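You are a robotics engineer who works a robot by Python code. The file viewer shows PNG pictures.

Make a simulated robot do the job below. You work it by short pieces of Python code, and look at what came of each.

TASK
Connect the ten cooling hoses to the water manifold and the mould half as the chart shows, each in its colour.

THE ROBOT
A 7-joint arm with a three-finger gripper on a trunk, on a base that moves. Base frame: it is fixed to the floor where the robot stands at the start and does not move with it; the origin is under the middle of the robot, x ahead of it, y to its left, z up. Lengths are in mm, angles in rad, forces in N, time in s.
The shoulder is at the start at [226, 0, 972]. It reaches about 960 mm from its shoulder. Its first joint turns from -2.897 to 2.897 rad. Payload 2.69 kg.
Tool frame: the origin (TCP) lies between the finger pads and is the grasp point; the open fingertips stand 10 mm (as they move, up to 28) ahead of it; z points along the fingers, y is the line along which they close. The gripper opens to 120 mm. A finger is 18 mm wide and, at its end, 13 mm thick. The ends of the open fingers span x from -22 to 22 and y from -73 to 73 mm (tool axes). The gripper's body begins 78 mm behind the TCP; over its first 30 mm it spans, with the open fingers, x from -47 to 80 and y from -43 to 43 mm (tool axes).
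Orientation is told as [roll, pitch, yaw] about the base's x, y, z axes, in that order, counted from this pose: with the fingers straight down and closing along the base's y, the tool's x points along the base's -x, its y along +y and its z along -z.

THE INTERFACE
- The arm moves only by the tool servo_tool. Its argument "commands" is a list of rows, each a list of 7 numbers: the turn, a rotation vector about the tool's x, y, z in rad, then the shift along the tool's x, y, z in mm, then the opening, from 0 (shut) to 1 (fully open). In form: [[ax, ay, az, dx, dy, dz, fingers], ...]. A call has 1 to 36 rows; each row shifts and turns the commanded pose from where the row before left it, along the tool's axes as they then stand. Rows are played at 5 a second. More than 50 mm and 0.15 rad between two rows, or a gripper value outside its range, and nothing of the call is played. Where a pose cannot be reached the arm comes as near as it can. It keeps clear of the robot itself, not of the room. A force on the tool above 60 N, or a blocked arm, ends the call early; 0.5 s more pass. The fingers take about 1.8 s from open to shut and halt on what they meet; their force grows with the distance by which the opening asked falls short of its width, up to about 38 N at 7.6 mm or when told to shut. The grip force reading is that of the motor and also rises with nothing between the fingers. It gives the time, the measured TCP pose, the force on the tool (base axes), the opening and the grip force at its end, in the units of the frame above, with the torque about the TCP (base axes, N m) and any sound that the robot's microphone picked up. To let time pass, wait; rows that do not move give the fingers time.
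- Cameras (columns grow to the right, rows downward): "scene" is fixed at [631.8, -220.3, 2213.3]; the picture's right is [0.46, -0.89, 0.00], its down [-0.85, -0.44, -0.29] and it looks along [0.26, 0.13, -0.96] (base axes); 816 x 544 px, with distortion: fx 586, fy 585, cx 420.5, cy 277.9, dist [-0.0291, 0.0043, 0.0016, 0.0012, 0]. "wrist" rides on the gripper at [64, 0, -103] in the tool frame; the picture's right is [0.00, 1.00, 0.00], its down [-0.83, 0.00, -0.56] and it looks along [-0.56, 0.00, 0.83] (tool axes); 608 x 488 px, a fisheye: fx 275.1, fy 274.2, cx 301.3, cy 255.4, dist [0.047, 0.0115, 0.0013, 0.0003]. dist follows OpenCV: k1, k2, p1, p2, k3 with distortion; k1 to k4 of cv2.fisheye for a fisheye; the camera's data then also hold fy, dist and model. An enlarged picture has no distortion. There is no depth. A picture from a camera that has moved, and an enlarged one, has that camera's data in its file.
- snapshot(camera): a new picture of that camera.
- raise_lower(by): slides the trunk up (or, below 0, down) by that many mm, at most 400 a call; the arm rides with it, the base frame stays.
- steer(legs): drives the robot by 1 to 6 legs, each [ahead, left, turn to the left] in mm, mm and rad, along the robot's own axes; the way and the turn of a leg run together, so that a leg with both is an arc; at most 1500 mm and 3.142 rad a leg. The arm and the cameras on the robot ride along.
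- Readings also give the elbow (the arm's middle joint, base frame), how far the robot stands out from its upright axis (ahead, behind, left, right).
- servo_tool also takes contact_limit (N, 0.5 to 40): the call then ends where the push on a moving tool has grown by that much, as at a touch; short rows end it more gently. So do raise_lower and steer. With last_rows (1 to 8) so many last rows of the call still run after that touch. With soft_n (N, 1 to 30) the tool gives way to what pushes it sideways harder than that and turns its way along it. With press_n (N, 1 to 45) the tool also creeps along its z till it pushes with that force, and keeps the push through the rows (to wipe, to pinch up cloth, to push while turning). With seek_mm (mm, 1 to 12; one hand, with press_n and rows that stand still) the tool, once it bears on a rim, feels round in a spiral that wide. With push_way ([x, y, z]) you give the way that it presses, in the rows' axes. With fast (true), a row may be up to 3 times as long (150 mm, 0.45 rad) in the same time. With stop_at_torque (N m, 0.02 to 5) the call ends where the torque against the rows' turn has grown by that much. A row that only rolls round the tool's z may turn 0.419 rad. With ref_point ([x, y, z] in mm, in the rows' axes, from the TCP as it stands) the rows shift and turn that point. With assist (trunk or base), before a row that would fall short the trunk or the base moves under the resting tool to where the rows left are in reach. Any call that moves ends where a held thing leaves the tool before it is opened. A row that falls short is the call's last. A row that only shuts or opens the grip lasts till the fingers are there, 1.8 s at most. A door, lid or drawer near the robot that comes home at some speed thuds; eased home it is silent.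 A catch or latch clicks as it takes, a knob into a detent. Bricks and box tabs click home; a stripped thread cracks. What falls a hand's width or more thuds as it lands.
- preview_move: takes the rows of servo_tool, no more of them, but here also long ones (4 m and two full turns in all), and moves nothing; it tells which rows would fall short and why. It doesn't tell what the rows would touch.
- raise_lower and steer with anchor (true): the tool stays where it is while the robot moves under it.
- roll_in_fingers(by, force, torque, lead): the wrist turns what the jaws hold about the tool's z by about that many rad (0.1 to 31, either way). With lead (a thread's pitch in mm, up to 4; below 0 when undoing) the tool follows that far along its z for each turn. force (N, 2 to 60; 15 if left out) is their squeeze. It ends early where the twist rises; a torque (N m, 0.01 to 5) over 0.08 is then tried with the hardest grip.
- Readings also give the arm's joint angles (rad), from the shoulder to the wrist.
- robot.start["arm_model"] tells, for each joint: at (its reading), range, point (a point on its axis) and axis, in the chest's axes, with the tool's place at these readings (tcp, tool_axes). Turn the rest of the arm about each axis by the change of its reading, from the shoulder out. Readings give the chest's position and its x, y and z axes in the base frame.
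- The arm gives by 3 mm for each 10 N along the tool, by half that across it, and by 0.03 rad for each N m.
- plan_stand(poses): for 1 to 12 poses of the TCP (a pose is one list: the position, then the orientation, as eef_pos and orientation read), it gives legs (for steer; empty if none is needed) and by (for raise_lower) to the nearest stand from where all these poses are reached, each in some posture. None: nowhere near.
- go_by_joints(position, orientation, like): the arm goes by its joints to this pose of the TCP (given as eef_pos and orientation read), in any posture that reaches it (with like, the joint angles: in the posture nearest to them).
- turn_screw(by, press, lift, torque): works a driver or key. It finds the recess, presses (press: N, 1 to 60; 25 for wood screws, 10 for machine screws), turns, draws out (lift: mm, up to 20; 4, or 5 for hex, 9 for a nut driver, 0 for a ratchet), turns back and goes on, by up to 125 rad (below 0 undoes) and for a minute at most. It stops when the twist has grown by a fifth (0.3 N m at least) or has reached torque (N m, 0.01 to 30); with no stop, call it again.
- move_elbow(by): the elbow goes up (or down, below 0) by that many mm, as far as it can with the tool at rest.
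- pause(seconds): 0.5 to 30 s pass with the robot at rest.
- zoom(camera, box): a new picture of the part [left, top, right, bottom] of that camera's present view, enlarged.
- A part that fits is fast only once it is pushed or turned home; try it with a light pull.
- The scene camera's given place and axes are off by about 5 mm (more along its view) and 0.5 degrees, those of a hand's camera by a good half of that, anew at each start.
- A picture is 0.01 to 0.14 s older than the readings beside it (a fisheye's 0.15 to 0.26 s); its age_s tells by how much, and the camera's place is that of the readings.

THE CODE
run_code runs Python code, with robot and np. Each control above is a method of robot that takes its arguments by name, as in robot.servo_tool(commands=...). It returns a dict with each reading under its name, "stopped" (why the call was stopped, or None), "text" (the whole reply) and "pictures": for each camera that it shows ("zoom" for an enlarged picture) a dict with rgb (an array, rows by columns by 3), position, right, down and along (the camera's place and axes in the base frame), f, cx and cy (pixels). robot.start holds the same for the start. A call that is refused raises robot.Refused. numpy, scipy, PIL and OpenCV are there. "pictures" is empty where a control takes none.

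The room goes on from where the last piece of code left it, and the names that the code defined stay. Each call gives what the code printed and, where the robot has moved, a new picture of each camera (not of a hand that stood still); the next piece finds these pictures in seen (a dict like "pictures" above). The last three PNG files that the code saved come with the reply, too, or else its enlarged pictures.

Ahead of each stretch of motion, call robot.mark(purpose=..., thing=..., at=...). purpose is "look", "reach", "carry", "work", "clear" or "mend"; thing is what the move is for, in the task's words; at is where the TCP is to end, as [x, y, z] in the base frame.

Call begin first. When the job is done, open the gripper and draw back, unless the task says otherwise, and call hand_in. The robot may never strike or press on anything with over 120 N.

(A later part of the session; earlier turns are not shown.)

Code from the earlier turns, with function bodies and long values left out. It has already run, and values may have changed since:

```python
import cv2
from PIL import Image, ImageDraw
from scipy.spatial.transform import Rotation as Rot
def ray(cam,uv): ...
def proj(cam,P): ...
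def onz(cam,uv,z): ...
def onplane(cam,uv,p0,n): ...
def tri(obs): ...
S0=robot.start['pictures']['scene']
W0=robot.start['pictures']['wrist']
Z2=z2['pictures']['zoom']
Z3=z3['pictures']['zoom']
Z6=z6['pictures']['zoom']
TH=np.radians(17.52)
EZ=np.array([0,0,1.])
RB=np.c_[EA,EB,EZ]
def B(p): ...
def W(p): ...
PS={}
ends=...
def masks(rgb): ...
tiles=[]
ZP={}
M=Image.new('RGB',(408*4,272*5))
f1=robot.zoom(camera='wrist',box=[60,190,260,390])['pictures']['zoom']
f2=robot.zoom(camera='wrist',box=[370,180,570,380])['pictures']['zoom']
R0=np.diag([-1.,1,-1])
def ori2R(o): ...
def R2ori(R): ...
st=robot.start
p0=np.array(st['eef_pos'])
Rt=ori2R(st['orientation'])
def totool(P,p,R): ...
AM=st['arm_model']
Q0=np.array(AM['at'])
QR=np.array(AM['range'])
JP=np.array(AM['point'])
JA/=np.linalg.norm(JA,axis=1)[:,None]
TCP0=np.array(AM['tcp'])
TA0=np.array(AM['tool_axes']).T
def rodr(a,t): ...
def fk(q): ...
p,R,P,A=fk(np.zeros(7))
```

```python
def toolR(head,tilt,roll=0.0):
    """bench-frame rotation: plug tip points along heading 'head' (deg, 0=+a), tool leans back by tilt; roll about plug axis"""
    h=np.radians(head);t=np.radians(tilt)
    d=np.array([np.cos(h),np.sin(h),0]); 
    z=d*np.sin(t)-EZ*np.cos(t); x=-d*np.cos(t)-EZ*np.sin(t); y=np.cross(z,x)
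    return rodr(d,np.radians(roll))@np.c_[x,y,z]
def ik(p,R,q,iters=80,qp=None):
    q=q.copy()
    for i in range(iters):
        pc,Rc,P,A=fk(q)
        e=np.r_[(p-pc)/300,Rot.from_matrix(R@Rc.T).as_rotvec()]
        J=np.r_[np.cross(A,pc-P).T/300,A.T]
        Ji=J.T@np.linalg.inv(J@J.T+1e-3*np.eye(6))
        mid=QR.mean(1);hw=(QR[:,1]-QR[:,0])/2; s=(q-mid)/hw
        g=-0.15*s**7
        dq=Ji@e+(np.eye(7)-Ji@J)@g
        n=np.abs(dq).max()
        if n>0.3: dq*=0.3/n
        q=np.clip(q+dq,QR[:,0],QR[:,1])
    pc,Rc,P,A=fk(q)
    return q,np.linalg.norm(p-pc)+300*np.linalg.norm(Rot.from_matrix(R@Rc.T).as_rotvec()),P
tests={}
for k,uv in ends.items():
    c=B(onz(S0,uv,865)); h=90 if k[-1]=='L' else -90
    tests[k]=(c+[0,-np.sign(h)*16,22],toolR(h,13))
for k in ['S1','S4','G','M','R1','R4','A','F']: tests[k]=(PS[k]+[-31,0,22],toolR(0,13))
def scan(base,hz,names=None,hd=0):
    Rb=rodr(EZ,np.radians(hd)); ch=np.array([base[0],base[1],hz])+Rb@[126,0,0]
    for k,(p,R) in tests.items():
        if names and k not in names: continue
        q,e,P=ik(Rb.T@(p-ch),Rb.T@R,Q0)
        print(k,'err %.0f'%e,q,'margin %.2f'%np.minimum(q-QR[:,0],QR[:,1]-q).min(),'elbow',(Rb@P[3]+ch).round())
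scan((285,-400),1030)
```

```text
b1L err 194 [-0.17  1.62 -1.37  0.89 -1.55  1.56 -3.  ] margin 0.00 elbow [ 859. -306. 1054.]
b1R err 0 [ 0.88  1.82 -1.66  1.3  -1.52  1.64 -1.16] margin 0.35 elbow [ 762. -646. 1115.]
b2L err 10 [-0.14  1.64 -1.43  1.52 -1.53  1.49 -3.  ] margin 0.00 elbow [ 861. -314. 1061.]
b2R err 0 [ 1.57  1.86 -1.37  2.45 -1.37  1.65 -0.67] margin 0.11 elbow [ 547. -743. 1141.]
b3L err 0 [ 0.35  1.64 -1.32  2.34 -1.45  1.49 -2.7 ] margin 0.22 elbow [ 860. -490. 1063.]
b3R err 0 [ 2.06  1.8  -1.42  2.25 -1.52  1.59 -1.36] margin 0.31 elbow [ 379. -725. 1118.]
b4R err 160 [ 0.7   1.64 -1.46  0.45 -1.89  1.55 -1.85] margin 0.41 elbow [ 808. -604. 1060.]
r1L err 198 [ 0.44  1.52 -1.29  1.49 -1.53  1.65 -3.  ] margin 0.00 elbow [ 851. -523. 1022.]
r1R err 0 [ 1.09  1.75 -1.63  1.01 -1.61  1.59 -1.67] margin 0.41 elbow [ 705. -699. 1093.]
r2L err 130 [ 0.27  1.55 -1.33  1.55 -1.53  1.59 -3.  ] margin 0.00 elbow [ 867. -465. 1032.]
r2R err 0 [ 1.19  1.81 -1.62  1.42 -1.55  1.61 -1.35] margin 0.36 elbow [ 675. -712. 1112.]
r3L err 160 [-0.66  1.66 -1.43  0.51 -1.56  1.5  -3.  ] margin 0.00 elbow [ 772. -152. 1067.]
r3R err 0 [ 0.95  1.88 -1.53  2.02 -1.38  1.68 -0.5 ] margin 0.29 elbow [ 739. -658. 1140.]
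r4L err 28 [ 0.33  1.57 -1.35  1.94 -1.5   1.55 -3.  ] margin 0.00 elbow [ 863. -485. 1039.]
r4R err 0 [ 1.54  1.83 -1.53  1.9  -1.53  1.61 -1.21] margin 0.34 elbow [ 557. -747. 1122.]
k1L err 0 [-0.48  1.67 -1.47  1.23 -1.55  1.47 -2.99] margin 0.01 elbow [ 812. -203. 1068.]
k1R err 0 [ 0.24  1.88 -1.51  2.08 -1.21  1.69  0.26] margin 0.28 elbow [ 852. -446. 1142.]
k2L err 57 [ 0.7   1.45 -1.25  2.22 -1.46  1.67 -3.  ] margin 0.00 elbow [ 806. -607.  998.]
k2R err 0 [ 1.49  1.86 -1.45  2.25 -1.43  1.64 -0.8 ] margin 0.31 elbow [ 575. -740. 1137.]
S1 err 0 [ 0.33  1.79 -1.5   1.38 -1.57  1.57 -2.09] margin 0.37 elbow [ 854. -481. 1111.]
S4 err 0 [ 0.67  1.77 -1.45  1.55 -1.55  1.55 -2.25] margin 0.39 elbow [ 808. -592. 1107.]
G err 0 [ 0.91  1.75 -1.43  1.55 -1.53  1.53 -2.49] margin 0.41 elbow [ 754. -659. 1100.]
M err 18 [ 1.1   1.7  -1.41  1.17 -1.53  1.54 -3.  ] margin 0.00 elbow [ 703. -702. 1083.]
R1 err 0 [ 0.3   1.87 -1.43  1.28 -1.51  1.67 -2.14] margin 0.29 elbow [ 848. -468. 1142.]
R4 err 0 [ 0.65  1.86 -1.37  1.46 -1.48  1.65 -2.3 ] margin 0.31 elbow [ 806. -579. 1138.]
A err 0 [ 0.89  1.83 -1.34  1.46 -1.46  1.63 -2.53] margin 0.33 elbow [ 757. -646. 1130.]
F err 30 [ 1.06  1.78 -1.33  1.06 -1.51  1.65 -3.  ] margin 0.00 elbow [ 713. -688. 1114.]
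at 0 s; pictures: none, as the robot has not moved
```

```python
QF=np.array([0.4,1.8,-1.45,1.5,1.6,-1.6,0.5])
def scan(base,hz,names=None,hd=0,q0=QF):
    Rb=rodr(EZ,np.radians(hd)); ch=np.array([base[0],base[1],hz])+Rb@[126,0,0]
    for k,(p,R) in tests.items():
        if names and k not in names: continue
        q,e,P=ik(Rb.T@(p-ch),Rb.T@R,q0)
        print(k,'err %.0f'%e,q,'margin %.2f'%np.minimum(q-QR[:,0],QR[:,1]-q).min(),'elbow',(Rb@P[3]+ch).round())
scan((285,-400),1030)
print(); scan((400,-520),1030)
```

```text
b1L err 0 [-0.17  1.64 -1.43  0.89  1.65 -1.53 -0.51] margin 0.48 elbow [ 859. -306. 1061.]
b1R err 0 [ 0.88  1.8  -1.64  1.3   1.61 -1.65  1.98] margin 0.35 elbow [ 762. -647. 1110.]
b2L err 0 [-0.14  1.66 -1.44  1.52  1.63 -1.48  0.11] margin 0.51 elbow [ 861. -315. 1066.]
b2R err 0 [ 1.57  1.88 -1.37  2.45  1.78 -1.63  2.47] margin 0.11 elbow [ 546. -741. 1146.]
b3L err 0 [ 0.36  1.68 -1.34  2.34  1.71 -1.45  0.44] margin 0.22 elbow [ 858. -492. 1077.]
b3R err 0 [ 2.05  1.8  -1.42  2.25  1.62 -1.59  1.78] margin 0.31 elbow [ 379. -726. 1116.]
b4R err 156 [ 0.51  1.67 -1.63  0.08  1.4  -1.53  1.12] margin 0.04 elbow [ 841. -545. 1062.]
r1L err 0 [ 0.47  1.66 -1.44  1.49  1.76 -1.51 -0.54] margin 0.50 elbow [ 847. -530. 1065.]
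r1R err 0 [ 1.1   1.74 -1.6   1.01  1.5  -1.61  1.47] margin 0.40 elbow [ 705. -700. 1089.]
r2L err 0 [ 0.29  1.65 -1.44  1.55  1.72 -1.49 -0.3 ] margin 0.51 elbow [ 864. -470. 1065.]
r2R err 0 [ 1.19  1.79 -1.6   1.42  1.57 -1.63  1.8 ] margin 0.37 elbow [ 675. -713. 1108.]
r3L err 0 [-0.67  1.65 -1.39  0.5   1.54 -1.52 -0.4 ] margin 0.46 elbow [ 770. -150. 1065.]
r3R err 0 [ 0.95  1.9  -1.54  2.02  1.77 -1.65  2.64] margin 0.27 elbow [ 738. -656. 1147.]
r4L err 0 [ 0.35  1.66 -1.41  1.94  1.71 -1.46  0.04] margin 0.50 elbow [ 859. -490. 1069.]
r4R err 0 [ 1.54  1.82 -1.52  1.9   1.61 -1.62  1.93] margin 0.35 elbow [ 557. -748. 1119.]
k1L err 0 [-0.48  1.66 -1.45  1.23  1.58 -1.49  0.15] margin 0.51 elbow [ 812. -202. 1065.]
k1R err 98 [ 0.22  2.16 -1.72  2.08  2.14 -1.37  3.  ] margin 0.00 elbow [ 813. -433. 1227.]
k2L err 0 [ 0.76  1.66 -1.36  2.22  1.79 -1.46 -0.09] margin 0.34 elbow [ 794. -622. 1070.]
k2R err 0 [ 1.49  1.86 -1.45  2.25  1.71 -1.64  2.34] margin 0.30 elbow [ 575. -739. 1138.]
S1 err 0 [ 0.33  1.77 -1.48  1.38  1.55 -1.59  1.06] margin 0.39 elbow [ 855. -481. 1106.]
S4 err 0 [ 0.67  1.76 -1.44  1.55  1.58 -1.56  0.89] margin 0.40 elbow [ 809. -592. 1102.]
G err 0 [ 0.91  1.74 -1.42  1.55  1.6  -1.54  0.65] margin 0.42 elbow [ 755. -659. 1096.]
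M err 0 [ 1.1   1.71 -1.42  1.17  1.62 -1.54  0.08] margin 0.46 elbow [ 702. -702. 1084.]
R1 err 0 [ 0.3   1.86 -1.41  1.28  1.62 -1.68  1.  ] margin 0.30 elbow [ 849. -468. 1138.]
R4 err 0 [ 0.64  1.85 -1.36  1.46  1.66 -1.65  0.85] margin 0.32 elbow [ 807. -579. 1135.]
A err 0 [ 0.88  1.83 -1.34  1.46  1.68 -1.64  0.61] margin 0.33 elbow [ 757. -646. 1130.]
F err 0 [ 1.06  1.8  -1.37  1.06  1.67 -1.63  0.04] margin 0.36 elbow [ 712. -687. 1120.]

b1L err 0 [-0.39  1.64 -1.43  0.93  1.6  -1.51 -0.24] margin 0.50 elbow [ 944. -351. 1061.]
b1R err 0 [ 0.98  1.87 -1.57  1.86  1.71 -1.66  2.44] margin 0.30 elbow [ 847. -786. 1136.]
b2L err 0 [-0.53  1.66 -1.46  1.3   1.57 -1.48  0.27] margin 0.50 elbow [ 918. -310. 1067.]
b2R err 158 [ 1.45  2.04 -1.12  2.57  2.1  -1.5   2.95] margin 0.00 elbow [ 695. -829. 1206.]
b3L err 0 [-0.17  1.71 -1.39  2.19  1.62 -1.48  0.81] margin 0.37 elbow [ 971. -427. 1085.]
b3R err 109 [ 2.41  1.74 -1.18  2.57  1.78 -1.64  1.92] margin 0.00 elbow [ 385. -779. 1105.]
b4R err 0 [ 0.63  1.69 -1.57  0.45  1.4  -1.64  1.38] margin 0.37 elbow [ 936. -701. 1074.]
r1L err 0 [ 0.3   1.66 -1.43  1.72  1.71 -1.48 -0.13] margin 0.51 elbow [ 979. -592. 1066.]
r1R err 0 [ 1.43  1.81 -1.54  1.79  1.6  -1.62  1.93] margin 0.35 elbow [ 710. -861. 1118.]
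r2L err 0 [ 0.04  1.66 -1.43  1.64  1.66 -1.47  0.04] margin 0.51 elbow [ 985. -499. 1067.]
r2R err 0 [ 1.38  1.85 -1.51  2.03  1.67 -1.64  2.22] margin 0.32 elbow [ 726. -853. 1130.]
r3L err 38 [-0.97  1.66 -1.46  0.33  1.56 -1.47 -0.26] margin 0.30 elbow [ 799. -205. 1067.]
r3R err 21 [ 0.73  2.07 -1.52  2.28  1.97 -1.52  3.  ] margin 0.00 elbow [ 884. -706. 1203.]
r4L err 0 [-0.02  1.68 -1.42  1.92  1.64 -1.47  0.38] margin 0.49 elbow [ 983. -477. 1073.]
r4R err 0 [ 1.71  1.86 -1.38  2.42  1.73 -1.63  2.29] margin 0.15 elbow [ 614. -865. 1138.]
k1L err 0 [-0.98  1.65 -1.44  0.69  1.5  -1.5   0.11] margin 0.51 elbow [ 796. -202. 1064.]
k1R err 233 [-0.29  2.16 -1.96  1.98  2.41 -1.18  3.  ] margin 0.00 elbow [ 909. -400. 1220.]
k2L err 0 [ 0.35  1.68 -1.35  2.32  1.71 -1.45  0.42] margin 0.25 elbow [ 973. -610. 1076.]
k2R err 50 [ 1.42  1.96 -1.28  2.57  1.93 -1.58  2.81] margin 0.00 elbow [ 710. -840. 1175.]
S1 err 0 [ 0.14  1.81 -1.49  1.56  1.59 -1.62  1.42] margin 0.35 elbow [ 976. -535. 1119.]
S4 err 0 [ 0.56  1.8  -1.41  1.86  1.62 -1.6   1.32] margin 0.36 elbow [ 941. -675. 1119.]
G err 0 [ 0.91  1.78 -1.37  1.99  1.64 -1.57  1.11] margin 0.38 elbow [ 869. -775. 1112.]
M err 0 [ 1.36  1.73 -1.36  1.86  1.67 -1.52  0.53] margin 0.43 elbow [ 734. -859. 1095.]
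R1 err 0 [ 0.12  1.9  -1.41  1.47  1.66 -1.71  1.37] margin 0.27 elbow [ 967. -527. 1151.]
R4 err 0 [ 0.54  1.89 -1.31  1.78  1.72 -1.69  1.28] margin 0.28 elbow [ 935. -666. 1150.]
A err 0 [ 0.89  1.86 -1.25  1.9   1.76 -1.66  1.06] margin 0.30 elbow [ 867. -765. 1144.]
F err 0 [ 1.34  1.82 -1.26  1.77  1.77 -1.62  0.5 ] margin 0.35 elbow [ 739. -850. 1128.]
at 0 s; pictures: none, as the robot has not moved
```

```python
LAST={}
def upd(r,show=True):
    global LAST
    LAST=r
    if show:
        p=B(r['eef_pos']);R=RB.T@ori2R(r['orientation'])
        d=-R[:,0]
        print('t %.1f'%r['time_s'],'p',p.round(1),'head %.1f tilt %.1f roll %.1f'%(np.degrees(np.arctan2(d[1],d[0])),np.degrees(np.arcsin(d[2])),np.degrees(np.arcsin(R[2,1]))),'F',B(r['wrist_force']).round(1),'w',r['gripper_width'],'gf',r['grasp_force'],'stop',r['stopped'])
        extra=[l for l in r['text'].split('\n') if l.split(':')[0] not in ('time_s','eef_pos','orientation','wrist_force','torque','gripper_width','grasp_force','joint angles','elbow','trunk travel left (down, up)','robot x, y, heading','stands out','chest position','chest axes')]
        if extra: print('   >>',extra)
    return r
def pose():
    return B(LAST['eef_pos']),RB.T@ori2R(LAST['orientation'])
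def info(): print('q',LAST['joint angles'],'elbow',B(LAST['elbow']).round(),'trunk',LAST['trunk travel left (down, up)'],'base',LAST['robot x, y, heading'],'chest',B(LAST['chest position']).round())
robot.mark(purpose='reach',thing='blue cooling hose, left coupling',at=W([1065,40,887]).tolist())
upd(robot.raise_lower(by=56))
pr=np.array([1000-290,40+400,1010.]); Rr=toolR(90,13)
q,e,P=ik(pr-np.array([126,0,1028]),Rr,np.array([-0.17,1.7,-1.43,1.0,1.65,-1.53,-0.5])); print(q,e)
try:
    upd(robot.go_by_joints(position=pr.tolist(),orientation=R2ori(Rr).tolist(),like=q.tolist())); info()
except robot.Refused as ex: print('refused',ex)
```

```text
t 1.3 p [ 470.8  279.8 1072.7] head -17.5 tilt -0.1 roll 0.0 F [-0.4 -0.3  0.1] w 119.8 gf 0.1 stop None
[-0.12  1.82 -1.35  1.07  1.77 -1.67 -0.31] 0.023952792453663066
t 6.2 p [ 811.6  205.7 1010.4] head 72.4 tilt 13.0 roll -0.1 F [-0.1  0.1 -0.4] w 119.8 gf 0.1 stop None
q [-0.131, 1.784, -1.283, 1.073, 1.698, -1.707, -0.309] elbow [ 565.  -98. 1117.] trunk [-605.0, 8.0] base [0.6, 2.0, 0.005] chest [ 121.  -39. 1028.]
at 6 s; pictures: scene, wrist
```

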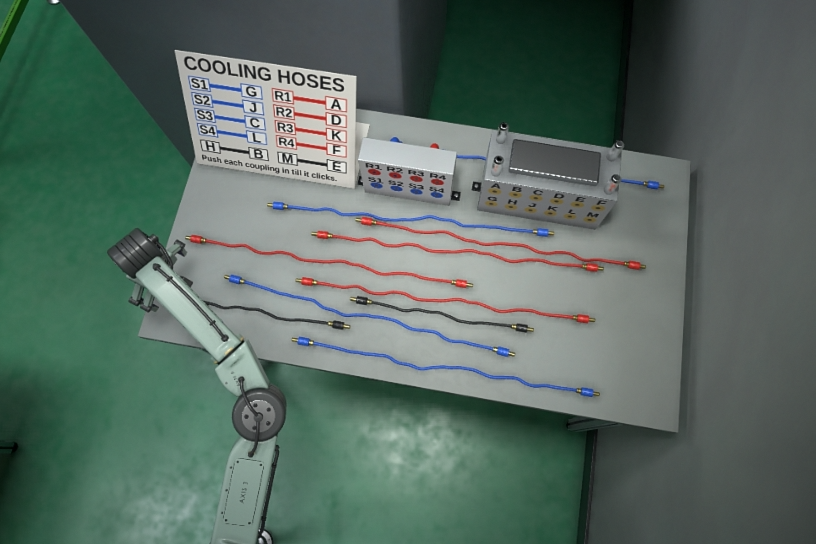

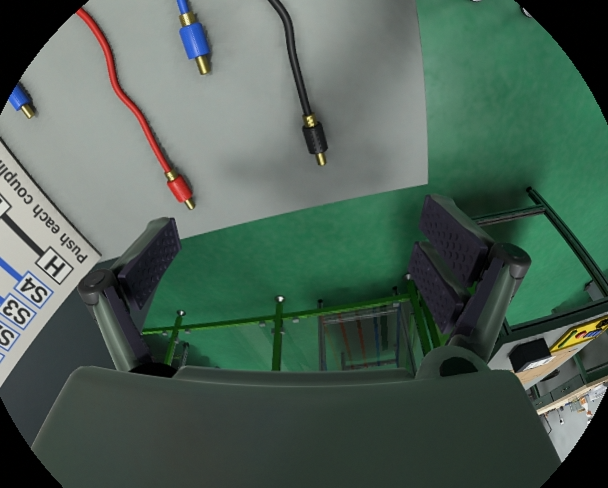

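```python
def zoomat(cam,Pb,half,camd=None):
    c=camd or seen[cam]
    u,v=proj(c,W(Pb)); H,Wd=c['rgb'].shape[:2]
    hw,hh=(half*1.5,half) if cam=='scene' else (half,half)
    u=min(max(u,hw),Wd-hw); v=min(max(v,hh),H-hh)
    z=robot.zoom(camera=cam,box=[int(u-hw),int(v-hh),int(u+hw),int(v+hh)])['pictures']['zoom']
    z=dict(z); z['tcp']=np.array(LAST['eef_pos']); z['R']=ori2R(LAST['orientation']); z['cam']=cam
    return z
C0={k:B(onz(S0,uv,865)) for k,uv in ends.items()}
V1={k:zoomat('wrist',C0[k],50) for k in ['k1L','r3L','b2L','b1L']}
def sheet(ims,name,n=2,size=None):
    ims=[Image.fromarray(i) if isinstance(i,np.ndarray) else i for i in ims]
    if size: ims=[i.resize(size) for i in ims]
    w=max(i.width for i in ims);h=max(i.height for i in ims)
    M=Image.new('RGB',(w*n,h*((len(ims)+n-1)//n)))
    for i,t in enumerate(ims): M.paste(t,(w*(i%n),h*(i//n)))
    M.save(name)
sheet([v['rgb'] for v in V1.values()],'v1.png')
g=robot.zoom(camera='scene',box=[80,215,230,315])['pictures']['zoom']; Image.fromarray(g['rgb']).save('g.png')
WV1=dict(seen['wrist']); WV1['tcp']=np.array(LAST['eef_pos']); WV1['R']=ori2R(LAST['orientation'])
print(totool(WV1['position'],WV1['tcp'],WV1['R']),WV1['right']@WV1['R'],WV1['along']@WV1['R'])
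```

```text
[  66.13    1.34 -102.51] [ 0.  1. -0.] [-0.56  0.    0.83]
at 6 s; pictures: v1.png, g.png
```

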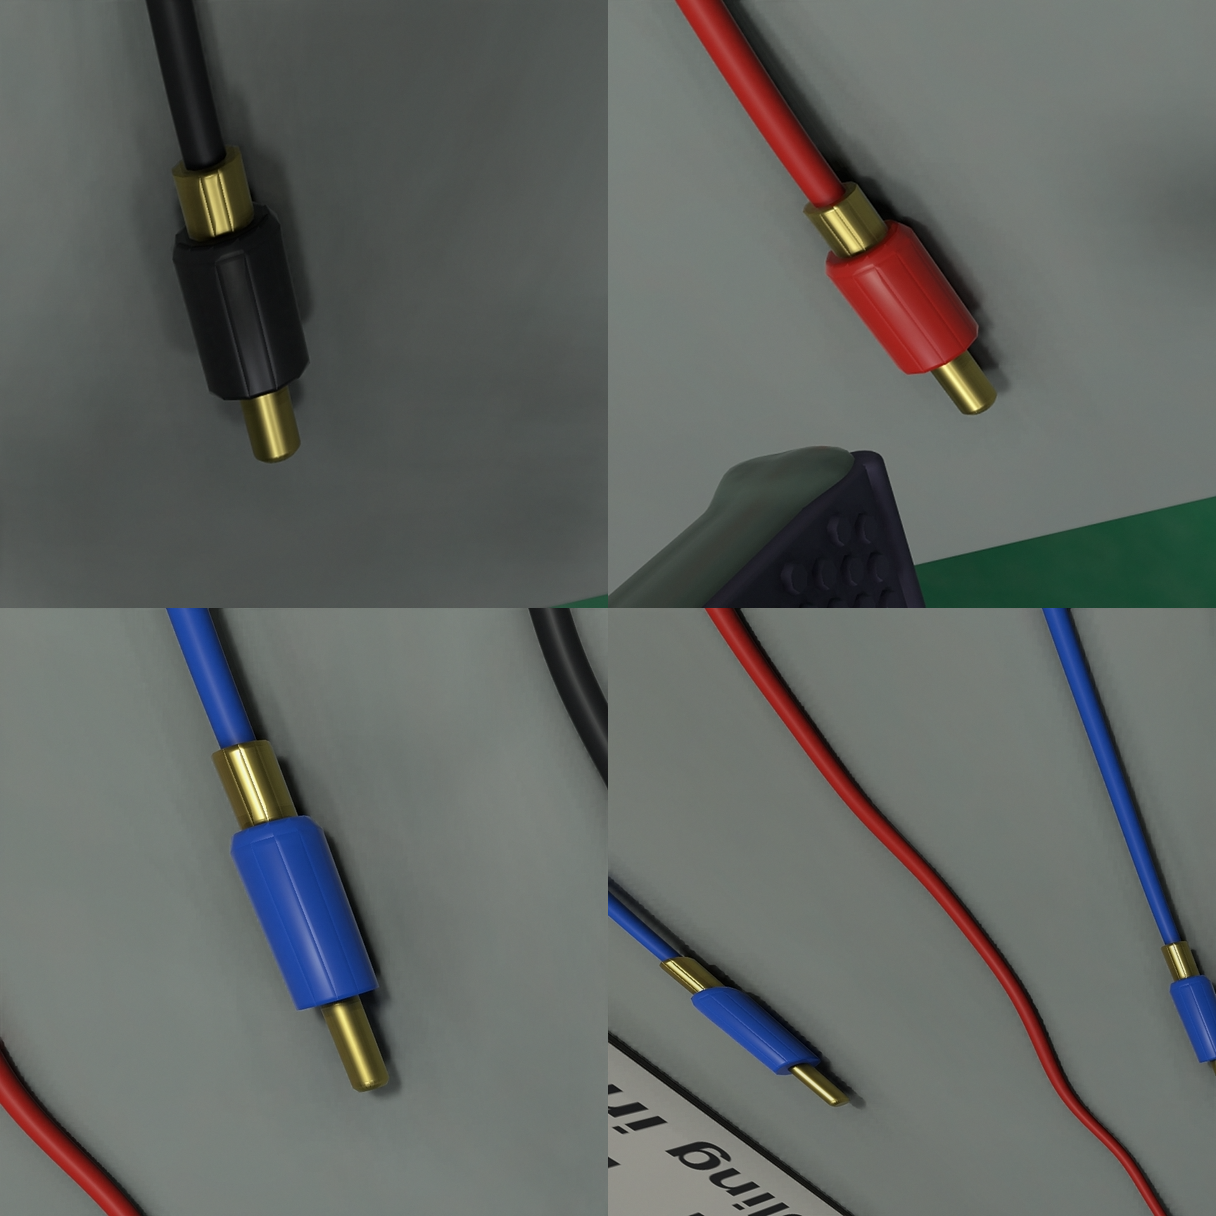

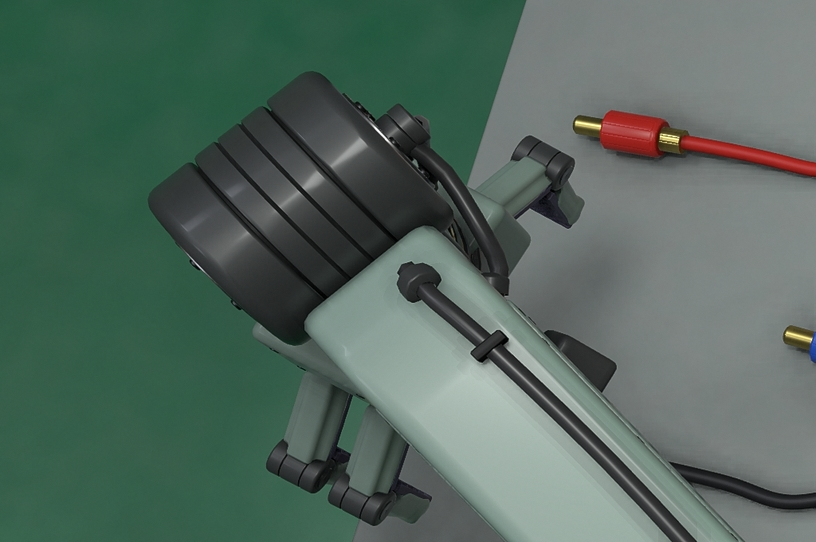

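```python
from scipy.optimize import least_squares, minimize
from scipy.ndimage import map_coordinates, gaussian_filter, distance_transform_edt, label
DIM=dict(Lt=15.,rt=4.5,Ls=28.,rs=10.,Lf=11.,rf=6.5,ch=2.2)
ANG=np.linspace(0,2*np.pi,40,endpoint=False)
def axisframe(head,pitch):
    h=np.radians(head);p=np.radians(pitch)
    d=np.array([np.cos(h)*np.cos(p),np.sin(h)*np.cos(p),np.sin(p)]); e1=np.array([-np.sin(h),np.cos(h),0]); return d,e1,np.cross(d,e1)
def parts(x,D=None):
    """x = sleeve-front centre (bench a,b,z), heading, pitch -> list of (name, 3D ring points)"""
    D=D or DIM; d,e1,e2=axisframe(x[3],x[4]); c=np.array(x[:3])
    ring=lambda s,r: c+d*s+r*(np.cos(ANG)[:,None]*e1+np.sin(ANG)[:,None]*e2)
    tip=np.r_[ring(0,D['rt']),ring(D['Lt']-1.2,D['rt']),ring(D['Lt'],D['rt']-1.3)]
    sl=np.r_[ring(0,D['rs']-0.6),ring(-0.8,D['rs']),ring(-D['Ls']+D['ch'],D['rs']),ring(-D['Ls'],D['rs']-D['ch'])]
    fe=np.r_[ring(-D['Ls'],D['rf']),ring(-D['Ls']-D['Lf'],D['rf'])]
    return tip,sl,fe
def hull_pts(uv,n=48):
    h=cv2.convexHull(uv.astype(np.float32),clockwise=False).reshape(-1,2).astype(float)
    return h
def overlay(cam,x,D=None,img=None,col=(0,255,0)):
    im=np.ascontiguousarray(cam['rgb'].copy() if img is None else img)
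    for P in parts(x,D):
        h=hull_pts(proj(cam,W(P))); cv2.polylines(im,[np.round(h*16).astype(np.int32)],True,col,1,cv2.LINE_AA,4)
    return im
def softmasks(rgb,col):
    f=gaussian_filter(rgb.astype(float),(0.8,0.8,0)); r,g,b=f[...,0],f[...,1],f[...,2]; s=r+g+b+12
    yel=np.clip(((np.minimum(r,g)-b)/s-0.025)/0.05,0,1)*np.clip(((g+5)/(r+5)-0.6)/0.1,0,1)*np.clip(((r+5)/(g+5)-0.85)/0.1,0,1)
    if col=='b': m=np.clip(((b-np.maximum(r,g))/s-0.06)/0.1,0,1)*np.clip((g-r)/s/0.05,0,1)
    elif col=='r': m=np.clip(((r-np.maximum(b,g))/s-0.08)/0.14,0,1)
    else:
        m=np.clip(((r-g)/s+0.016)/0.016,0,1)*(1-yel)*np.clip((0.12-np.abs(r-b)/s)/0.04,0,1)
    return m,yel
def sdf_poly(h,X,Y):
    # signed distance (approx) to convex polygon, + inside
    c=h.mean(0); e=np.roll(h,-1,0)-h; L=np.hypot(*e.T); k=L>1e-6; h=h[k];e=e[k]/L[k,None]
    n=np.c_[-e[:,1],e[:,0]]; n*=np.sign(((c-h)*n).sum(1))[:,None]
    return (X[:,None]*n[:,0]+Y[:,None]*n[:,1]-(h*n).sum(1)).min(1)
def prep(cam,x,col,npx=70,valid=None):
    m,y=softmasks(cam['rgb'],col)
    uv=proj(cam,W(np.vstack(parts(x)))); lo=uv.min(0);hi=uv.max(0); sz=(hi-lo).max(); pad=0.22*sz
    H,Wd=m.shape; stp=max(sz/npx,0.7)
    xs=np.arange(max(lo[0]-pad,0),min(hi[0]+pad,Wd-1),stp); ys=np.arange(max(lo[1]-pad,0),min(hi[1]+pad,H-1),stp)
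    X,Y=[a.ravel() for a in np.meshgrid(xs,ys)]
    return dict(cam=cam,X=X,Y=Y,m=m,y=y,stp=stp,valid=valid)
def resid(o,x,D=None,blur=1.0):
    cam=o['cam']; key=('s',blur)
    if key not in o:
        sg=o['stp']*blur*0.55
        o[key]=[map_coordinates(gaussian_filter(a,sg),[o['Y'],o['X']],order=1) for a in (o['m'],o['y'])]
    mo,yo=o[key]; D=D or DIM
    ps=parts(x,D); sg=o['stp']*blur*0.33+0.3
    A=[1/(1+np.exp(np.clip(-sdf_poly(hull_pts(proj(cam,W(P))),o['X'],o['Y'])/sg,-30,30))) for P in ps]
    d,e1,e2=axisframe(x[3],x[4]); s=(B(cam['position'])-np.array(x[:3]))@d
    t,sl,fe=A
    if s>0: slv=sl*(1-t); tv=t
    else: slv=sl; tv=t*(1-sl)
    if s<-D['Ls']: slv=slv*(1-fe); fv=fe
    else: fv=fe*(1-sl)
    # ignore the hose zone behind the ferrule
    c=np.array(x[:3]); 
    if 'w' not in o:
        ring=lambda s,r: c+d*s+r*(np.cos(ANG)[:,None]*e1+np.sin(ANG)[:,None]*e2)
        hz=sdf_poly(hull_pts(proj(cam,W(np.r_[ring(-D['Ls']-D['Lf']+1,5),ring(-D['Ls']-D['Lf']-40,14)]))),o['X'],o['Y'])
        o['w']=(hz<0).astype(float)
        o['v']=np.ones_like(o['X']) if o['valid'] is None else map_coordinates(o['valid'].astype(float),[o['Y'],o['X']],order=1)
    return np.r_[(slv-mo)*o['w']*o['v'],(np.maximum(tv,fv)-yo)*o['v']]
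def fitplug(cams,x0,col,free=(0,1,3),valid=None,blurs=(6,2.5,1)):
    x=np.array(x0,float); free=list(free)
    for bl in blurs:
        os_=[prep(c,x,col,valid=valid) for c in cams]
        def f(v):
            y=x.copy(); y[free]+=v
            return np.concatenate([resid(o,y,blur=bl) for o in os_])
        r=least_squares(f,np.zeros(len(free)),diff_step=None,jac=lambda v:np.stack([(f(v+0.1*e)-f(v-0.1*e))/0.2 for e in np.eye(len(v))],1),max_nfev=12)
        x[free]+=r.x
    return x,np.sqrt(np.mean(r.fun**2))
import time; t=time.time()
PL={}
for k in ends:
    h=90 if k[-1]=='L' else -90
    PL[k],e=fitplug([ZP[k]],[C0[k][0],C0[k][1]+np.sign(h)*14,865,h,0],k[0]); print(k,PL[k],'%.3f'%e)
print(time.time()-t)
sheet([overlay(ZP[k],PL[k])[100:440,180:680] for k in ['b1L','b1R','r2R','k1L','k2R','b4R']],'o.png',3)
```

```text
b1L [1062.5    66.72  865.     93.52    0.  ] 0.111
b1R [1106.14 -619.83  865.    -86.54    0.  ] 0.107
b2L [859.02 122.46 865.    84.45   0.  ] 0.113
b2R [ 793.44 -562.3   865.    -95.69    0.  ] 0.102
b3L [738.79 -74.88 865.    89.71   0.  ] 0.111
b3R [ 735.21 -762.81  865.    -90.4     0.  ] 0.109
b4R [1282.52 -881.48  865.    -90.14    0.  ] 0.107
r1L [1059.68 -160.06  865.     89.89    0.  ] 0.108
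r1R [1058.94 -848.1   865.    -90.24    0.  ] 0.105
r2L [1005.32  -60.24  865.     92.58    0.  ] 0.109
r2R [1036.06 -747.63  865.    -87.67    0.  ] 0.271
r3L [941.86 245.02 865.    89.72   0.  ] 0.117
r3R [ 940.55 -442.73  865.    -90.45    0.  ] 0.103
r4L [881.83 -50.27 865.    91.84   0.  ] 0.111
r4R [ 904.92 -737.85  865.    -88.15    0.  ] 0.107
k1L [791.23 236.63 865.    89.69   0.  ] 0.230
k1R [ 790.61 -174.05  865.    -90.45    0.  ] 0.205
k2L [ 858.79 -188.22  865.     90.34    0.  ] 0.231
k2R [ 857.92 -598.96  865.    -90.41    0.  ] 0.195
46.05109763145447
at 6 s; pictures: o.png
```

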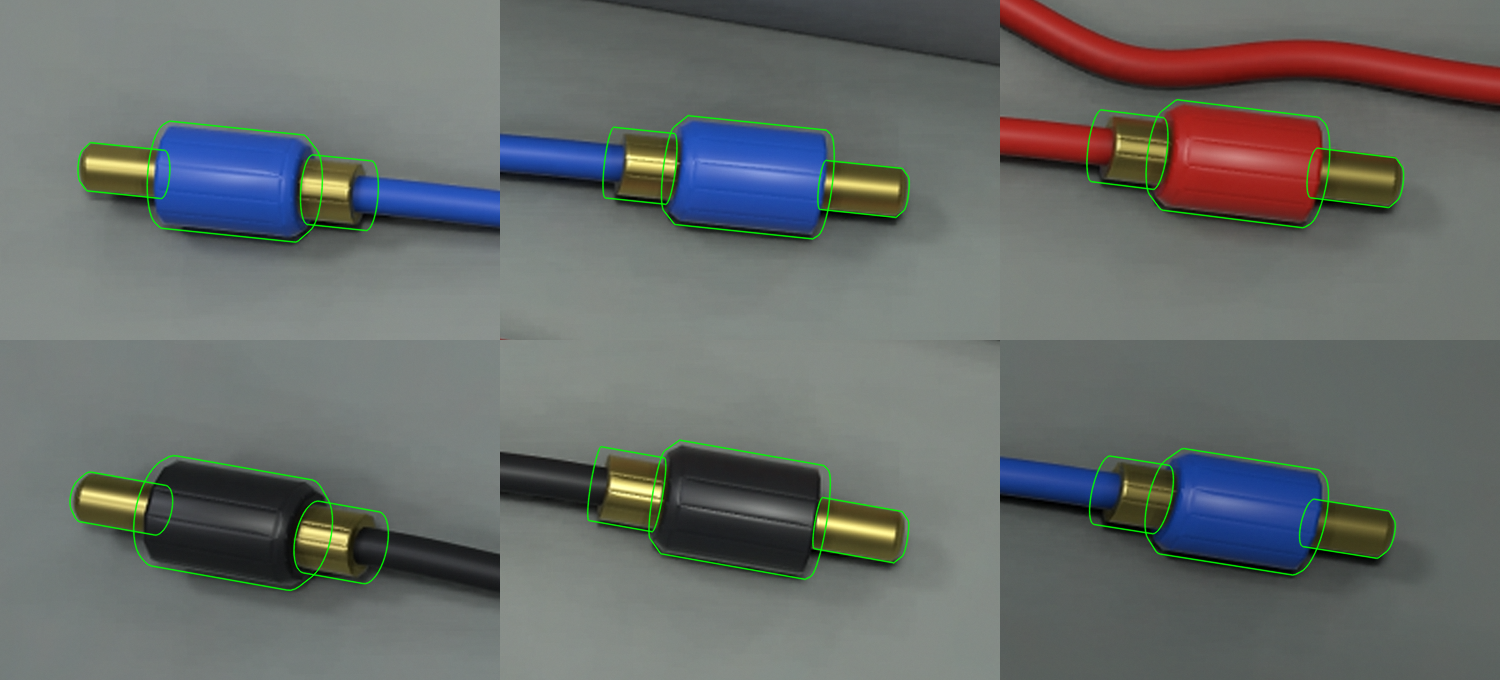

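```python
keys=['Lt','rt','Ls','rs','Lf','rf']
def fitdims(cam,x0,col,free=(0,1,3)):
    x=np.array(x0,float); free=list(free); o=prep(cam,x,col,npx=110)
    def f(v):
        y=x.copy(); y[free]+=v[:len(free)]; D=dict(DIM); 
        for i,k in enumerate(keys): D[k]=DIM[k]+v[len(free)+i]
        return resid(o,y,D,blur=1.5)
    r=least_squares(f,np.zeros(len(free)+6),jac=lambda v:np.stack([(f(v+0.05*e)-f(v-0.05*e))/0.1 for e in np.eye(len(v))],1),max_nfev=15)
    x[free]+=r.x[:len(free)]
    return x,np.array([DIM[k] for k in keys])+r.x[len(free):],np.sqrt(np.mean(r.fun**2))
for k in ['b1R','b3L','r3R','r4L']: print(k,*fitdims(ZP[k],PL[k],k[0]))
for k in ['b2L','r3L']:
    x,e=fitplug([V1[k]],PL[k],k[0]); print('wrist',k,*fitdims(V1[k],x,k[0]))
```

```text
b1R [1106.12 -618.79  865.    -86.43    0.  ] [15.7   4.59 26.29  9.18  8.44  5.75] 0.028801774337285386
b3L [738.79 -75.9  865.    89.68   0.  ] [15.65  4.49 26.23  9.15  8.07  5.71] 0.030601252127065826
r3R [ 940.62 -441.65  865.    -90.27    0.  ] [15.72  4.7  26.47  9.09  9.51  5.76] 0.04630323592253524
r4L [881.88 -51.16 865.    91.8    0.  ] [15.55  4.53 26.43  9.08  7.94  5.8 ] 0.03949470567695369
wrist b2L [864.46 117.74 865.    83.58   0.  ] [15.19  4.41 25.44  8.88  9.41  5.55] 0.012558627810067748
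wrist r3L [946.15 234.84 865.    89.04   0.  ] [14.93  4.39 25.7   8.97  7.39  5.6 ] 0.05476497794398872
at 6 s; pictures: none, as the robot has not moved
```

```python
DIM.update(Lt=15.5,rt=4.5,Ls=26.,rs=9.05,Lf=9.,rf=5.65,ch=2.0)
def leg_to(ab,hd_bench=0.0,cur=None):
    x,y,h=cur if cur is not None else LAST['robot x, y, heading']
    t=W([ab[0],ab[1],0])[:2]-[x,y]; dh=TH+np.radians(hd_bench)-h
    a=-(h+dh/2); v=np.array([[np.cos(a),-np.sin(a)],[np.sin(a),np.cos(a)]])@t/np.sinc(dh/2/np.pi)
    return [float(v[0]),float(v[1]),float(dh)]
leg=leg_to((290,-400),cur=(0,0,0)); print(leg)
upd(robot.steer(legs=[leg])); info()
```

```text
[348.8931654921295, -352.5400398233682, 0.30578168494940655]
t 9.8 p [ 996.5   37.5 1008.5] head 89.9 tilt 12.9 roll -0.1 F [-0.3 -0.1 -0.2] w 119.8 gf 0.1 stop None
q [-0.131, 1.784, -1.285, 1.073, 1.698, -1.707, -0.309] elbow [ 856. -321. 1114.] trunk [-605.0, 8.0] base [395.6, -295.8, 0.301] chest [ 412. -401. 1028.]
at 10 s; pictures: scene, wrist
```

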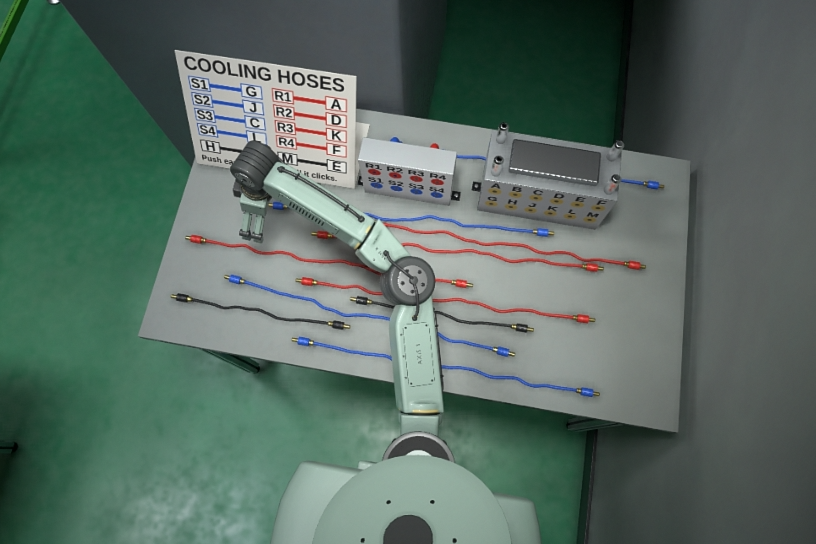

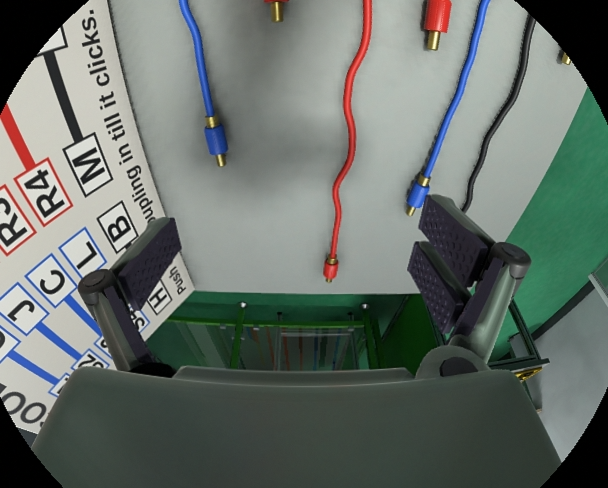

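```python
def camrel(c=None):
    c=c or seen['wrist']; p=np.array(LAST['eef_pos']);R=ori2R(LAST['orientation'])
    return totool(c['position'],p,R), np.array(c['position'])-(p+R@[64,0,-103]), c['along']@R
np.set_printoptions(precision=3)
print(camrel())
np.set_printoptions(precision=2)
V2={k:zoomat('wrist',PL[k][:3]-axisframe(PL[k][3],0)[0]*10,50) for k in ['b1L','r3L','b2L','r4L']}
OBS=[]
for vs in (V1,V2):
  for k in vs:
    if k[0]=='k' or (vs is V2 and k=='r4L'): continue
    x,e=fitplug([vs[k]],PL[k],k[0],free=(0,1,3),blurs=(8,3)); x,e=fitplug([vs[k]],x,k[0],free=(0,1,2,3),blurs=(1.5,)); print(k,x,'%.3f'%e,'scene',PL[k]); OBS.append((k,vs[k],x))
sheet([overlay(c,x) for k,c,x in OBS],'o.png',3,(500,500))
```

```text
(array([  63.553,   -0.894, -104.308]), array([0.81 , 0.404, 1.375]), array([-0.555,  0.003,  0.832]))
r3L [949.98 237.45 859.55  89.08   0.  ] 0.046 scene [941.86 245.02 865.    89.72   0.  ]
b2L [865.82 117.65 861.12  83.56   0.  ] 0.018 scene [859.02 122.46 865.    84.45   0.  ]
b1L [1061.91   59.76  862.64   92.31    0.  ] 0.029 scene [1062.5    66.72  865.     93.52    0.  ]
b1L [1074.99   60.38  858.48   92.64    0.  ] 0.037 scene [1062.5    66.72  865.     93.52    0.  ]
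r3L [958.19 238.54 859.82  89.17   0.  ] 0.113 scene [941.86 245.02 865.    89.72   0.  ]
b2L [874.57 118.   860.27  83.91   0.  ] 0.088 scene [859.02 122.46 865.    84.45   0.  ]
at 10 s; pictures: o.png
```

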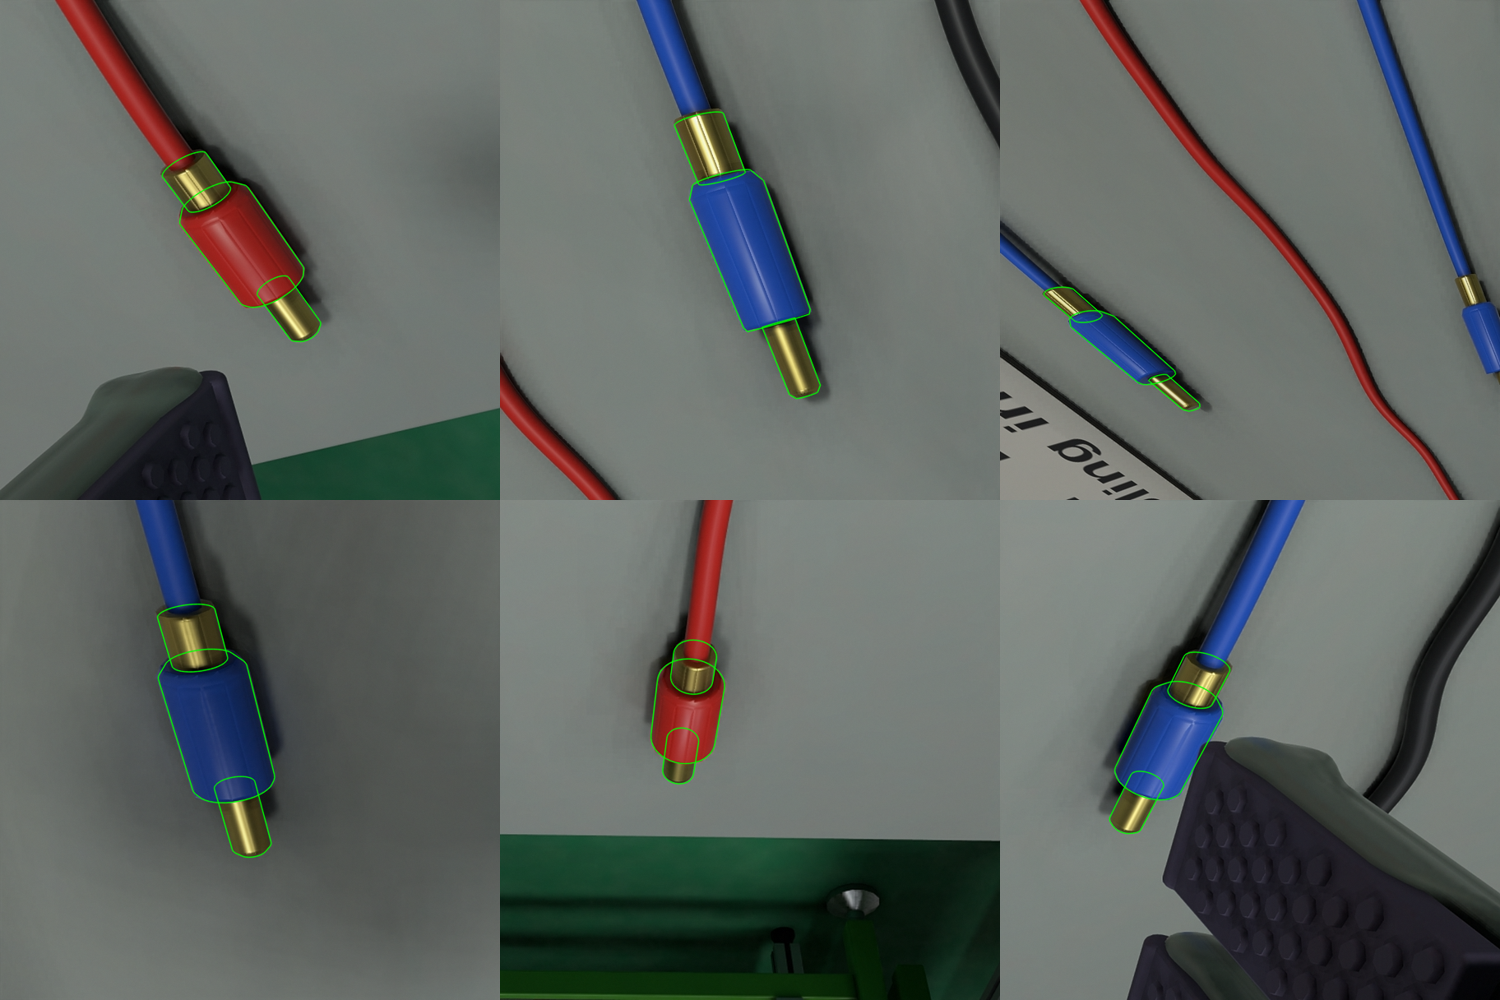

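```python
from scipy.interpolate import PchipInterpolator
def htr(R):
    d=-R[:,0]; 
    # heading from the closing axis (robust to tilt), tilt and roll solved exactly
    h0=np.degrees(np.arctan2(d[1],d[0]))
    r=least_squares(lambda v:Rot.from_matrix(toolR(*v).T@R).as_rotvec(),[h0,np.degrees(np.arcsin(d[2])),0.0])
    return r.x
GRIP=1.0; HEAD=90.0
def cur6():
    p,R=pose(); o=htr(R); o[0]+=360*np.round((HEAD-o[0])/360); return np.r_[p,o]
def smoothpath(pts,rad):
    """polyline of 6-vectors with corners blended by quadratic Beziers"""
    pts=[np.array(p,float) for p in pts]; out=[pts[0]]
    dist=lambda a,b:max(np.linalg.norm((a-b)[:3]),1e-6)
    for i in range(1,len(pts)-1):
        a,b,c=pts[i-1],pts[i],pts[i+1]; r=rad[i-1] if hasattr(rad,'__len__') else rad
        fa=min(r/dist(a,b),0.5 if i>1 else 0.8); fc=min(r/dist(b,c),0.5 if i<len(pts)-2 else 0.8)
        p0=b+(a-b)*fa; p2=b+(c-b)*fc
        for t in np.linspace(0,1,15): out.append((1-t)**2*p0+2*t*(1-t)*b+t*t*p2)
    out.append(pts[-1]); out=np.array(out)
    dense=[out[0]]
    for a,b in zip(out[:-1],out[1:]):
        n=int(max(np.linalg.norm((a-b)[:3])/4,np.abs(a-b)[3:].max()/1,1))+1
        dense+=[a+(b-a)*t for t in np.linspace(0,1,n+1)[1:]]
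    return np.array(dense)
def plan(wps,grip=None,v=42.,w=7.6,rad=60,ramp=2.2,gspan=(0,1),start=None,nmin=2):
    s6=cur6() if start is None else np.array(start,float)
    P=smoothpath([s6]+list(wps),rad)
    d=np.diff(P,axis=0); c=np.maximum(np.linalg.norm(d[:,:3],axis=1)/v,np.linalg.norm(d[:,3:],axis=1)/w)+1e-9
    s=np.r_[0,np.cumsum(c)]; L=s[-1]
    n=max(int(np.ceil(L+ramp)) if L>ramp else int(np.ceil(2*np.sqrt(L*ramp))),nmin)
    tt=(np.arange(n)+0.5); vel=np.minimum(1,np.minimum(tt,n-tt)/ramp); u=np.cumsum(vel)/vel.sum()*L
    Q=np.stack([np.interp(u,s,P[:,i]) for i in range(6)],1)
    g1=GRIP if grip is None else grip
    rows=[];pp=s6[:3];Rp=toolR(*s6[3:])
    for i,q in enumerate(Q):
        R=toolR(*q[3:]); f=np.clip(((i+1)/n-gspan[0])/(gspan[1]-gspan[0]),0,1)
        rows.append([*Rot.from_matrix(Rp.T@R).as_rotvec(),*(Rp.T@(q[:3]-pp)),GRIP+(g1-GRIP)*f]); pp=q[:3];Rp=R
    return [[float(x) for x in r] for r in rows],Q
def run(rows,Q=None,show=True,**kw):
    global GRIP,HEAD
    for i in range(0,len(rows),36):
        r=robot.servo_tool(commands=rows[i:i+36],**kw); GRIP=rows[min(i+35,len(rows)-1)][6]
        if Q is not None: HEAD=Q[min(i+35,len(rows)-1)][3]
        upd(r,show)
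        if r['stopped']: break
    return r
def go(wps,grip=None,kw={},**k):
    rows,Q=plan(wps,grip,**k); return run(rows,Q,**kw)
def check(wps,**k):
    rows,Q=plan(wps,**k); r=robot.preview_move(commands=rows[:36]); print(len(rows),'rows;',r['text']); return rows,Q
TILT=13.; G=25.; ZTIP=28.
def grasp6(x,tilt=TILT,g=G,roll=0.,zp=24.):
    """TCP pose for a plug x: its axis crosses the tool's z axis zp ahead of the TCP, g behind the sleeve's front"""
    d=axisframe(x[3],x[4])[0]; R=toolR(x[3],tilt,roll)
    return np.r_[np.array(x[:3])-d*g-R[:,2]*zp,x[3],tilt,roll]
x=np.array([1074,60,860,92.5,0]); g6=grasp6(x); print(g6)
pre=g6+[0,0,42,0,0,0]
rows,Q=check([pre],grip=34/120,gspan=(0,0.5),v=25)
run(rows,Q); info()
```

```text
[1075.33   29.63  883.38   92.5    13.      0.  ]
7 rows; every row is in reach
t 11.6 p [1076.5   31.   926.9] head 92.4 tilt 12.8 roll 0.0 F [ 0.1 -0.6  0.3] w 34.5 gf 0.1 stop None
   >> ["joints allow a turn about the tool's z of: [3.491, -2.269]"]
q [-0.211, 1.672, -1.325, 0.773, 1.597, -1.632, -0.609] elbow [ 855. -293. 1076.] trunk [-605.0, 8.0] base [395.9, -296.0, 0.301] chest [ 412. -401. 1028.]
at 12 s; pictures: scene, wrist
```

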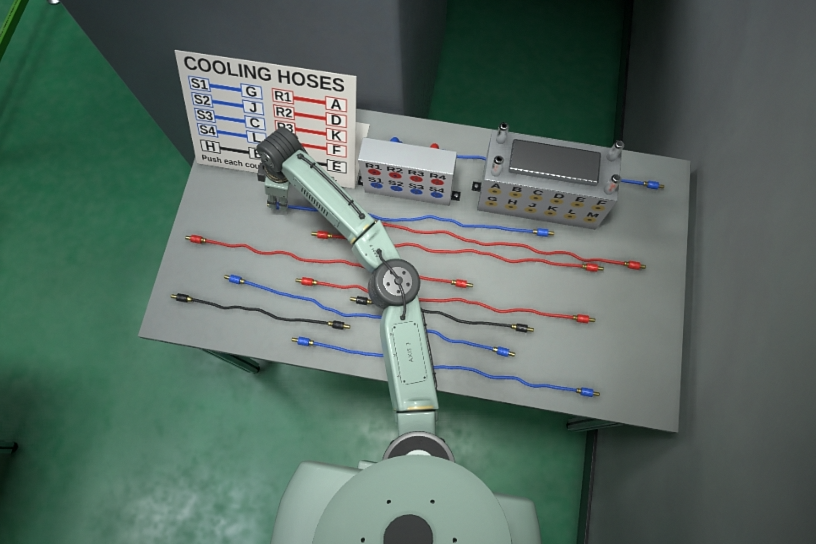

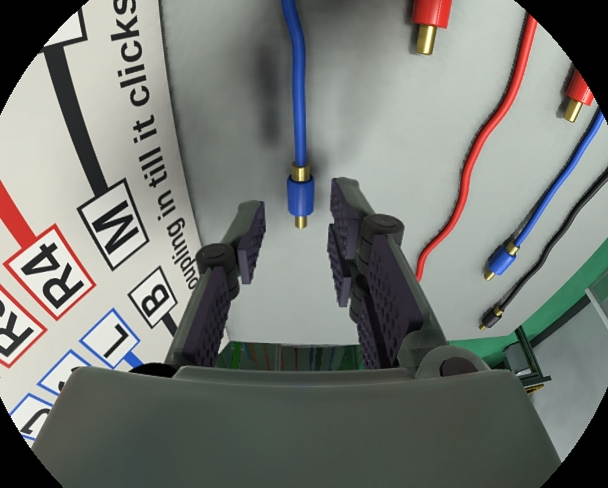

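```python
def wz(box):
    z=dict(robot.zoom(camera='wrist',box=box)['pictures']['zoom']); z['tcp']=np.array(LAST['eef_pos']); z['R']=ori2R(LAST['orientation']); z['cam']='wrist'; return z
zc=wz([220,145,380,305])
np.set_printoptions(precision=4); print(camrel()); print({k:v for k,v in zc.items() if k not in('rgb','R')}); print(zc['right']@zc['R'],zc['down']@zc['R'],zc['along']@zc['R']); np.set_printoptions(precision=2)
im=Image.fromarray((255*(zc['rgb']/255)**0.6).astype(np.uint8)).resize((1216,1216),Image.BICUBIC); im.save('c.png')
x,e=fitplug([zc],[1074,60,860,92.5,0],'b',free=(0,1,3),blurs=(5,)); x,e=fitplug([zc],x,'b',free=(0,1,2,3),blurs=(2,1.2)); print(x,e)
```

```text
(array([  65.5643,   -0.1017, -102.9492]), array([ 0.6109, -1.3894, -0.3955]), array([-0.5579,  0.0047,  0.8299]))
{'position': array([1046.8,  272.1, 1012.8]), 'right': array([-0.938 , -0.3467, -0.0004]), 'down': array([-0.238 ,  0.6433,  0.7277]), 'along': array([-0.252 ,  0.6826, -0.686 ]), 'f': 972.0, 'cx': 309.0, 'cy': 423.5, 'age_s': 0.173, 'tcp': array([1017.2,  353.6,  926.9]), 'cam': 'wrist'}
[ 0.0068  1.     -0.0011] [-0.8298  0.0049 -0.558 ] [-0.5579  0.0047  0.8299]
[1074.89   61.61  857.48   92.87    0.  ] 0.07000745123377876
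at 12 s; pictures: c.png
```

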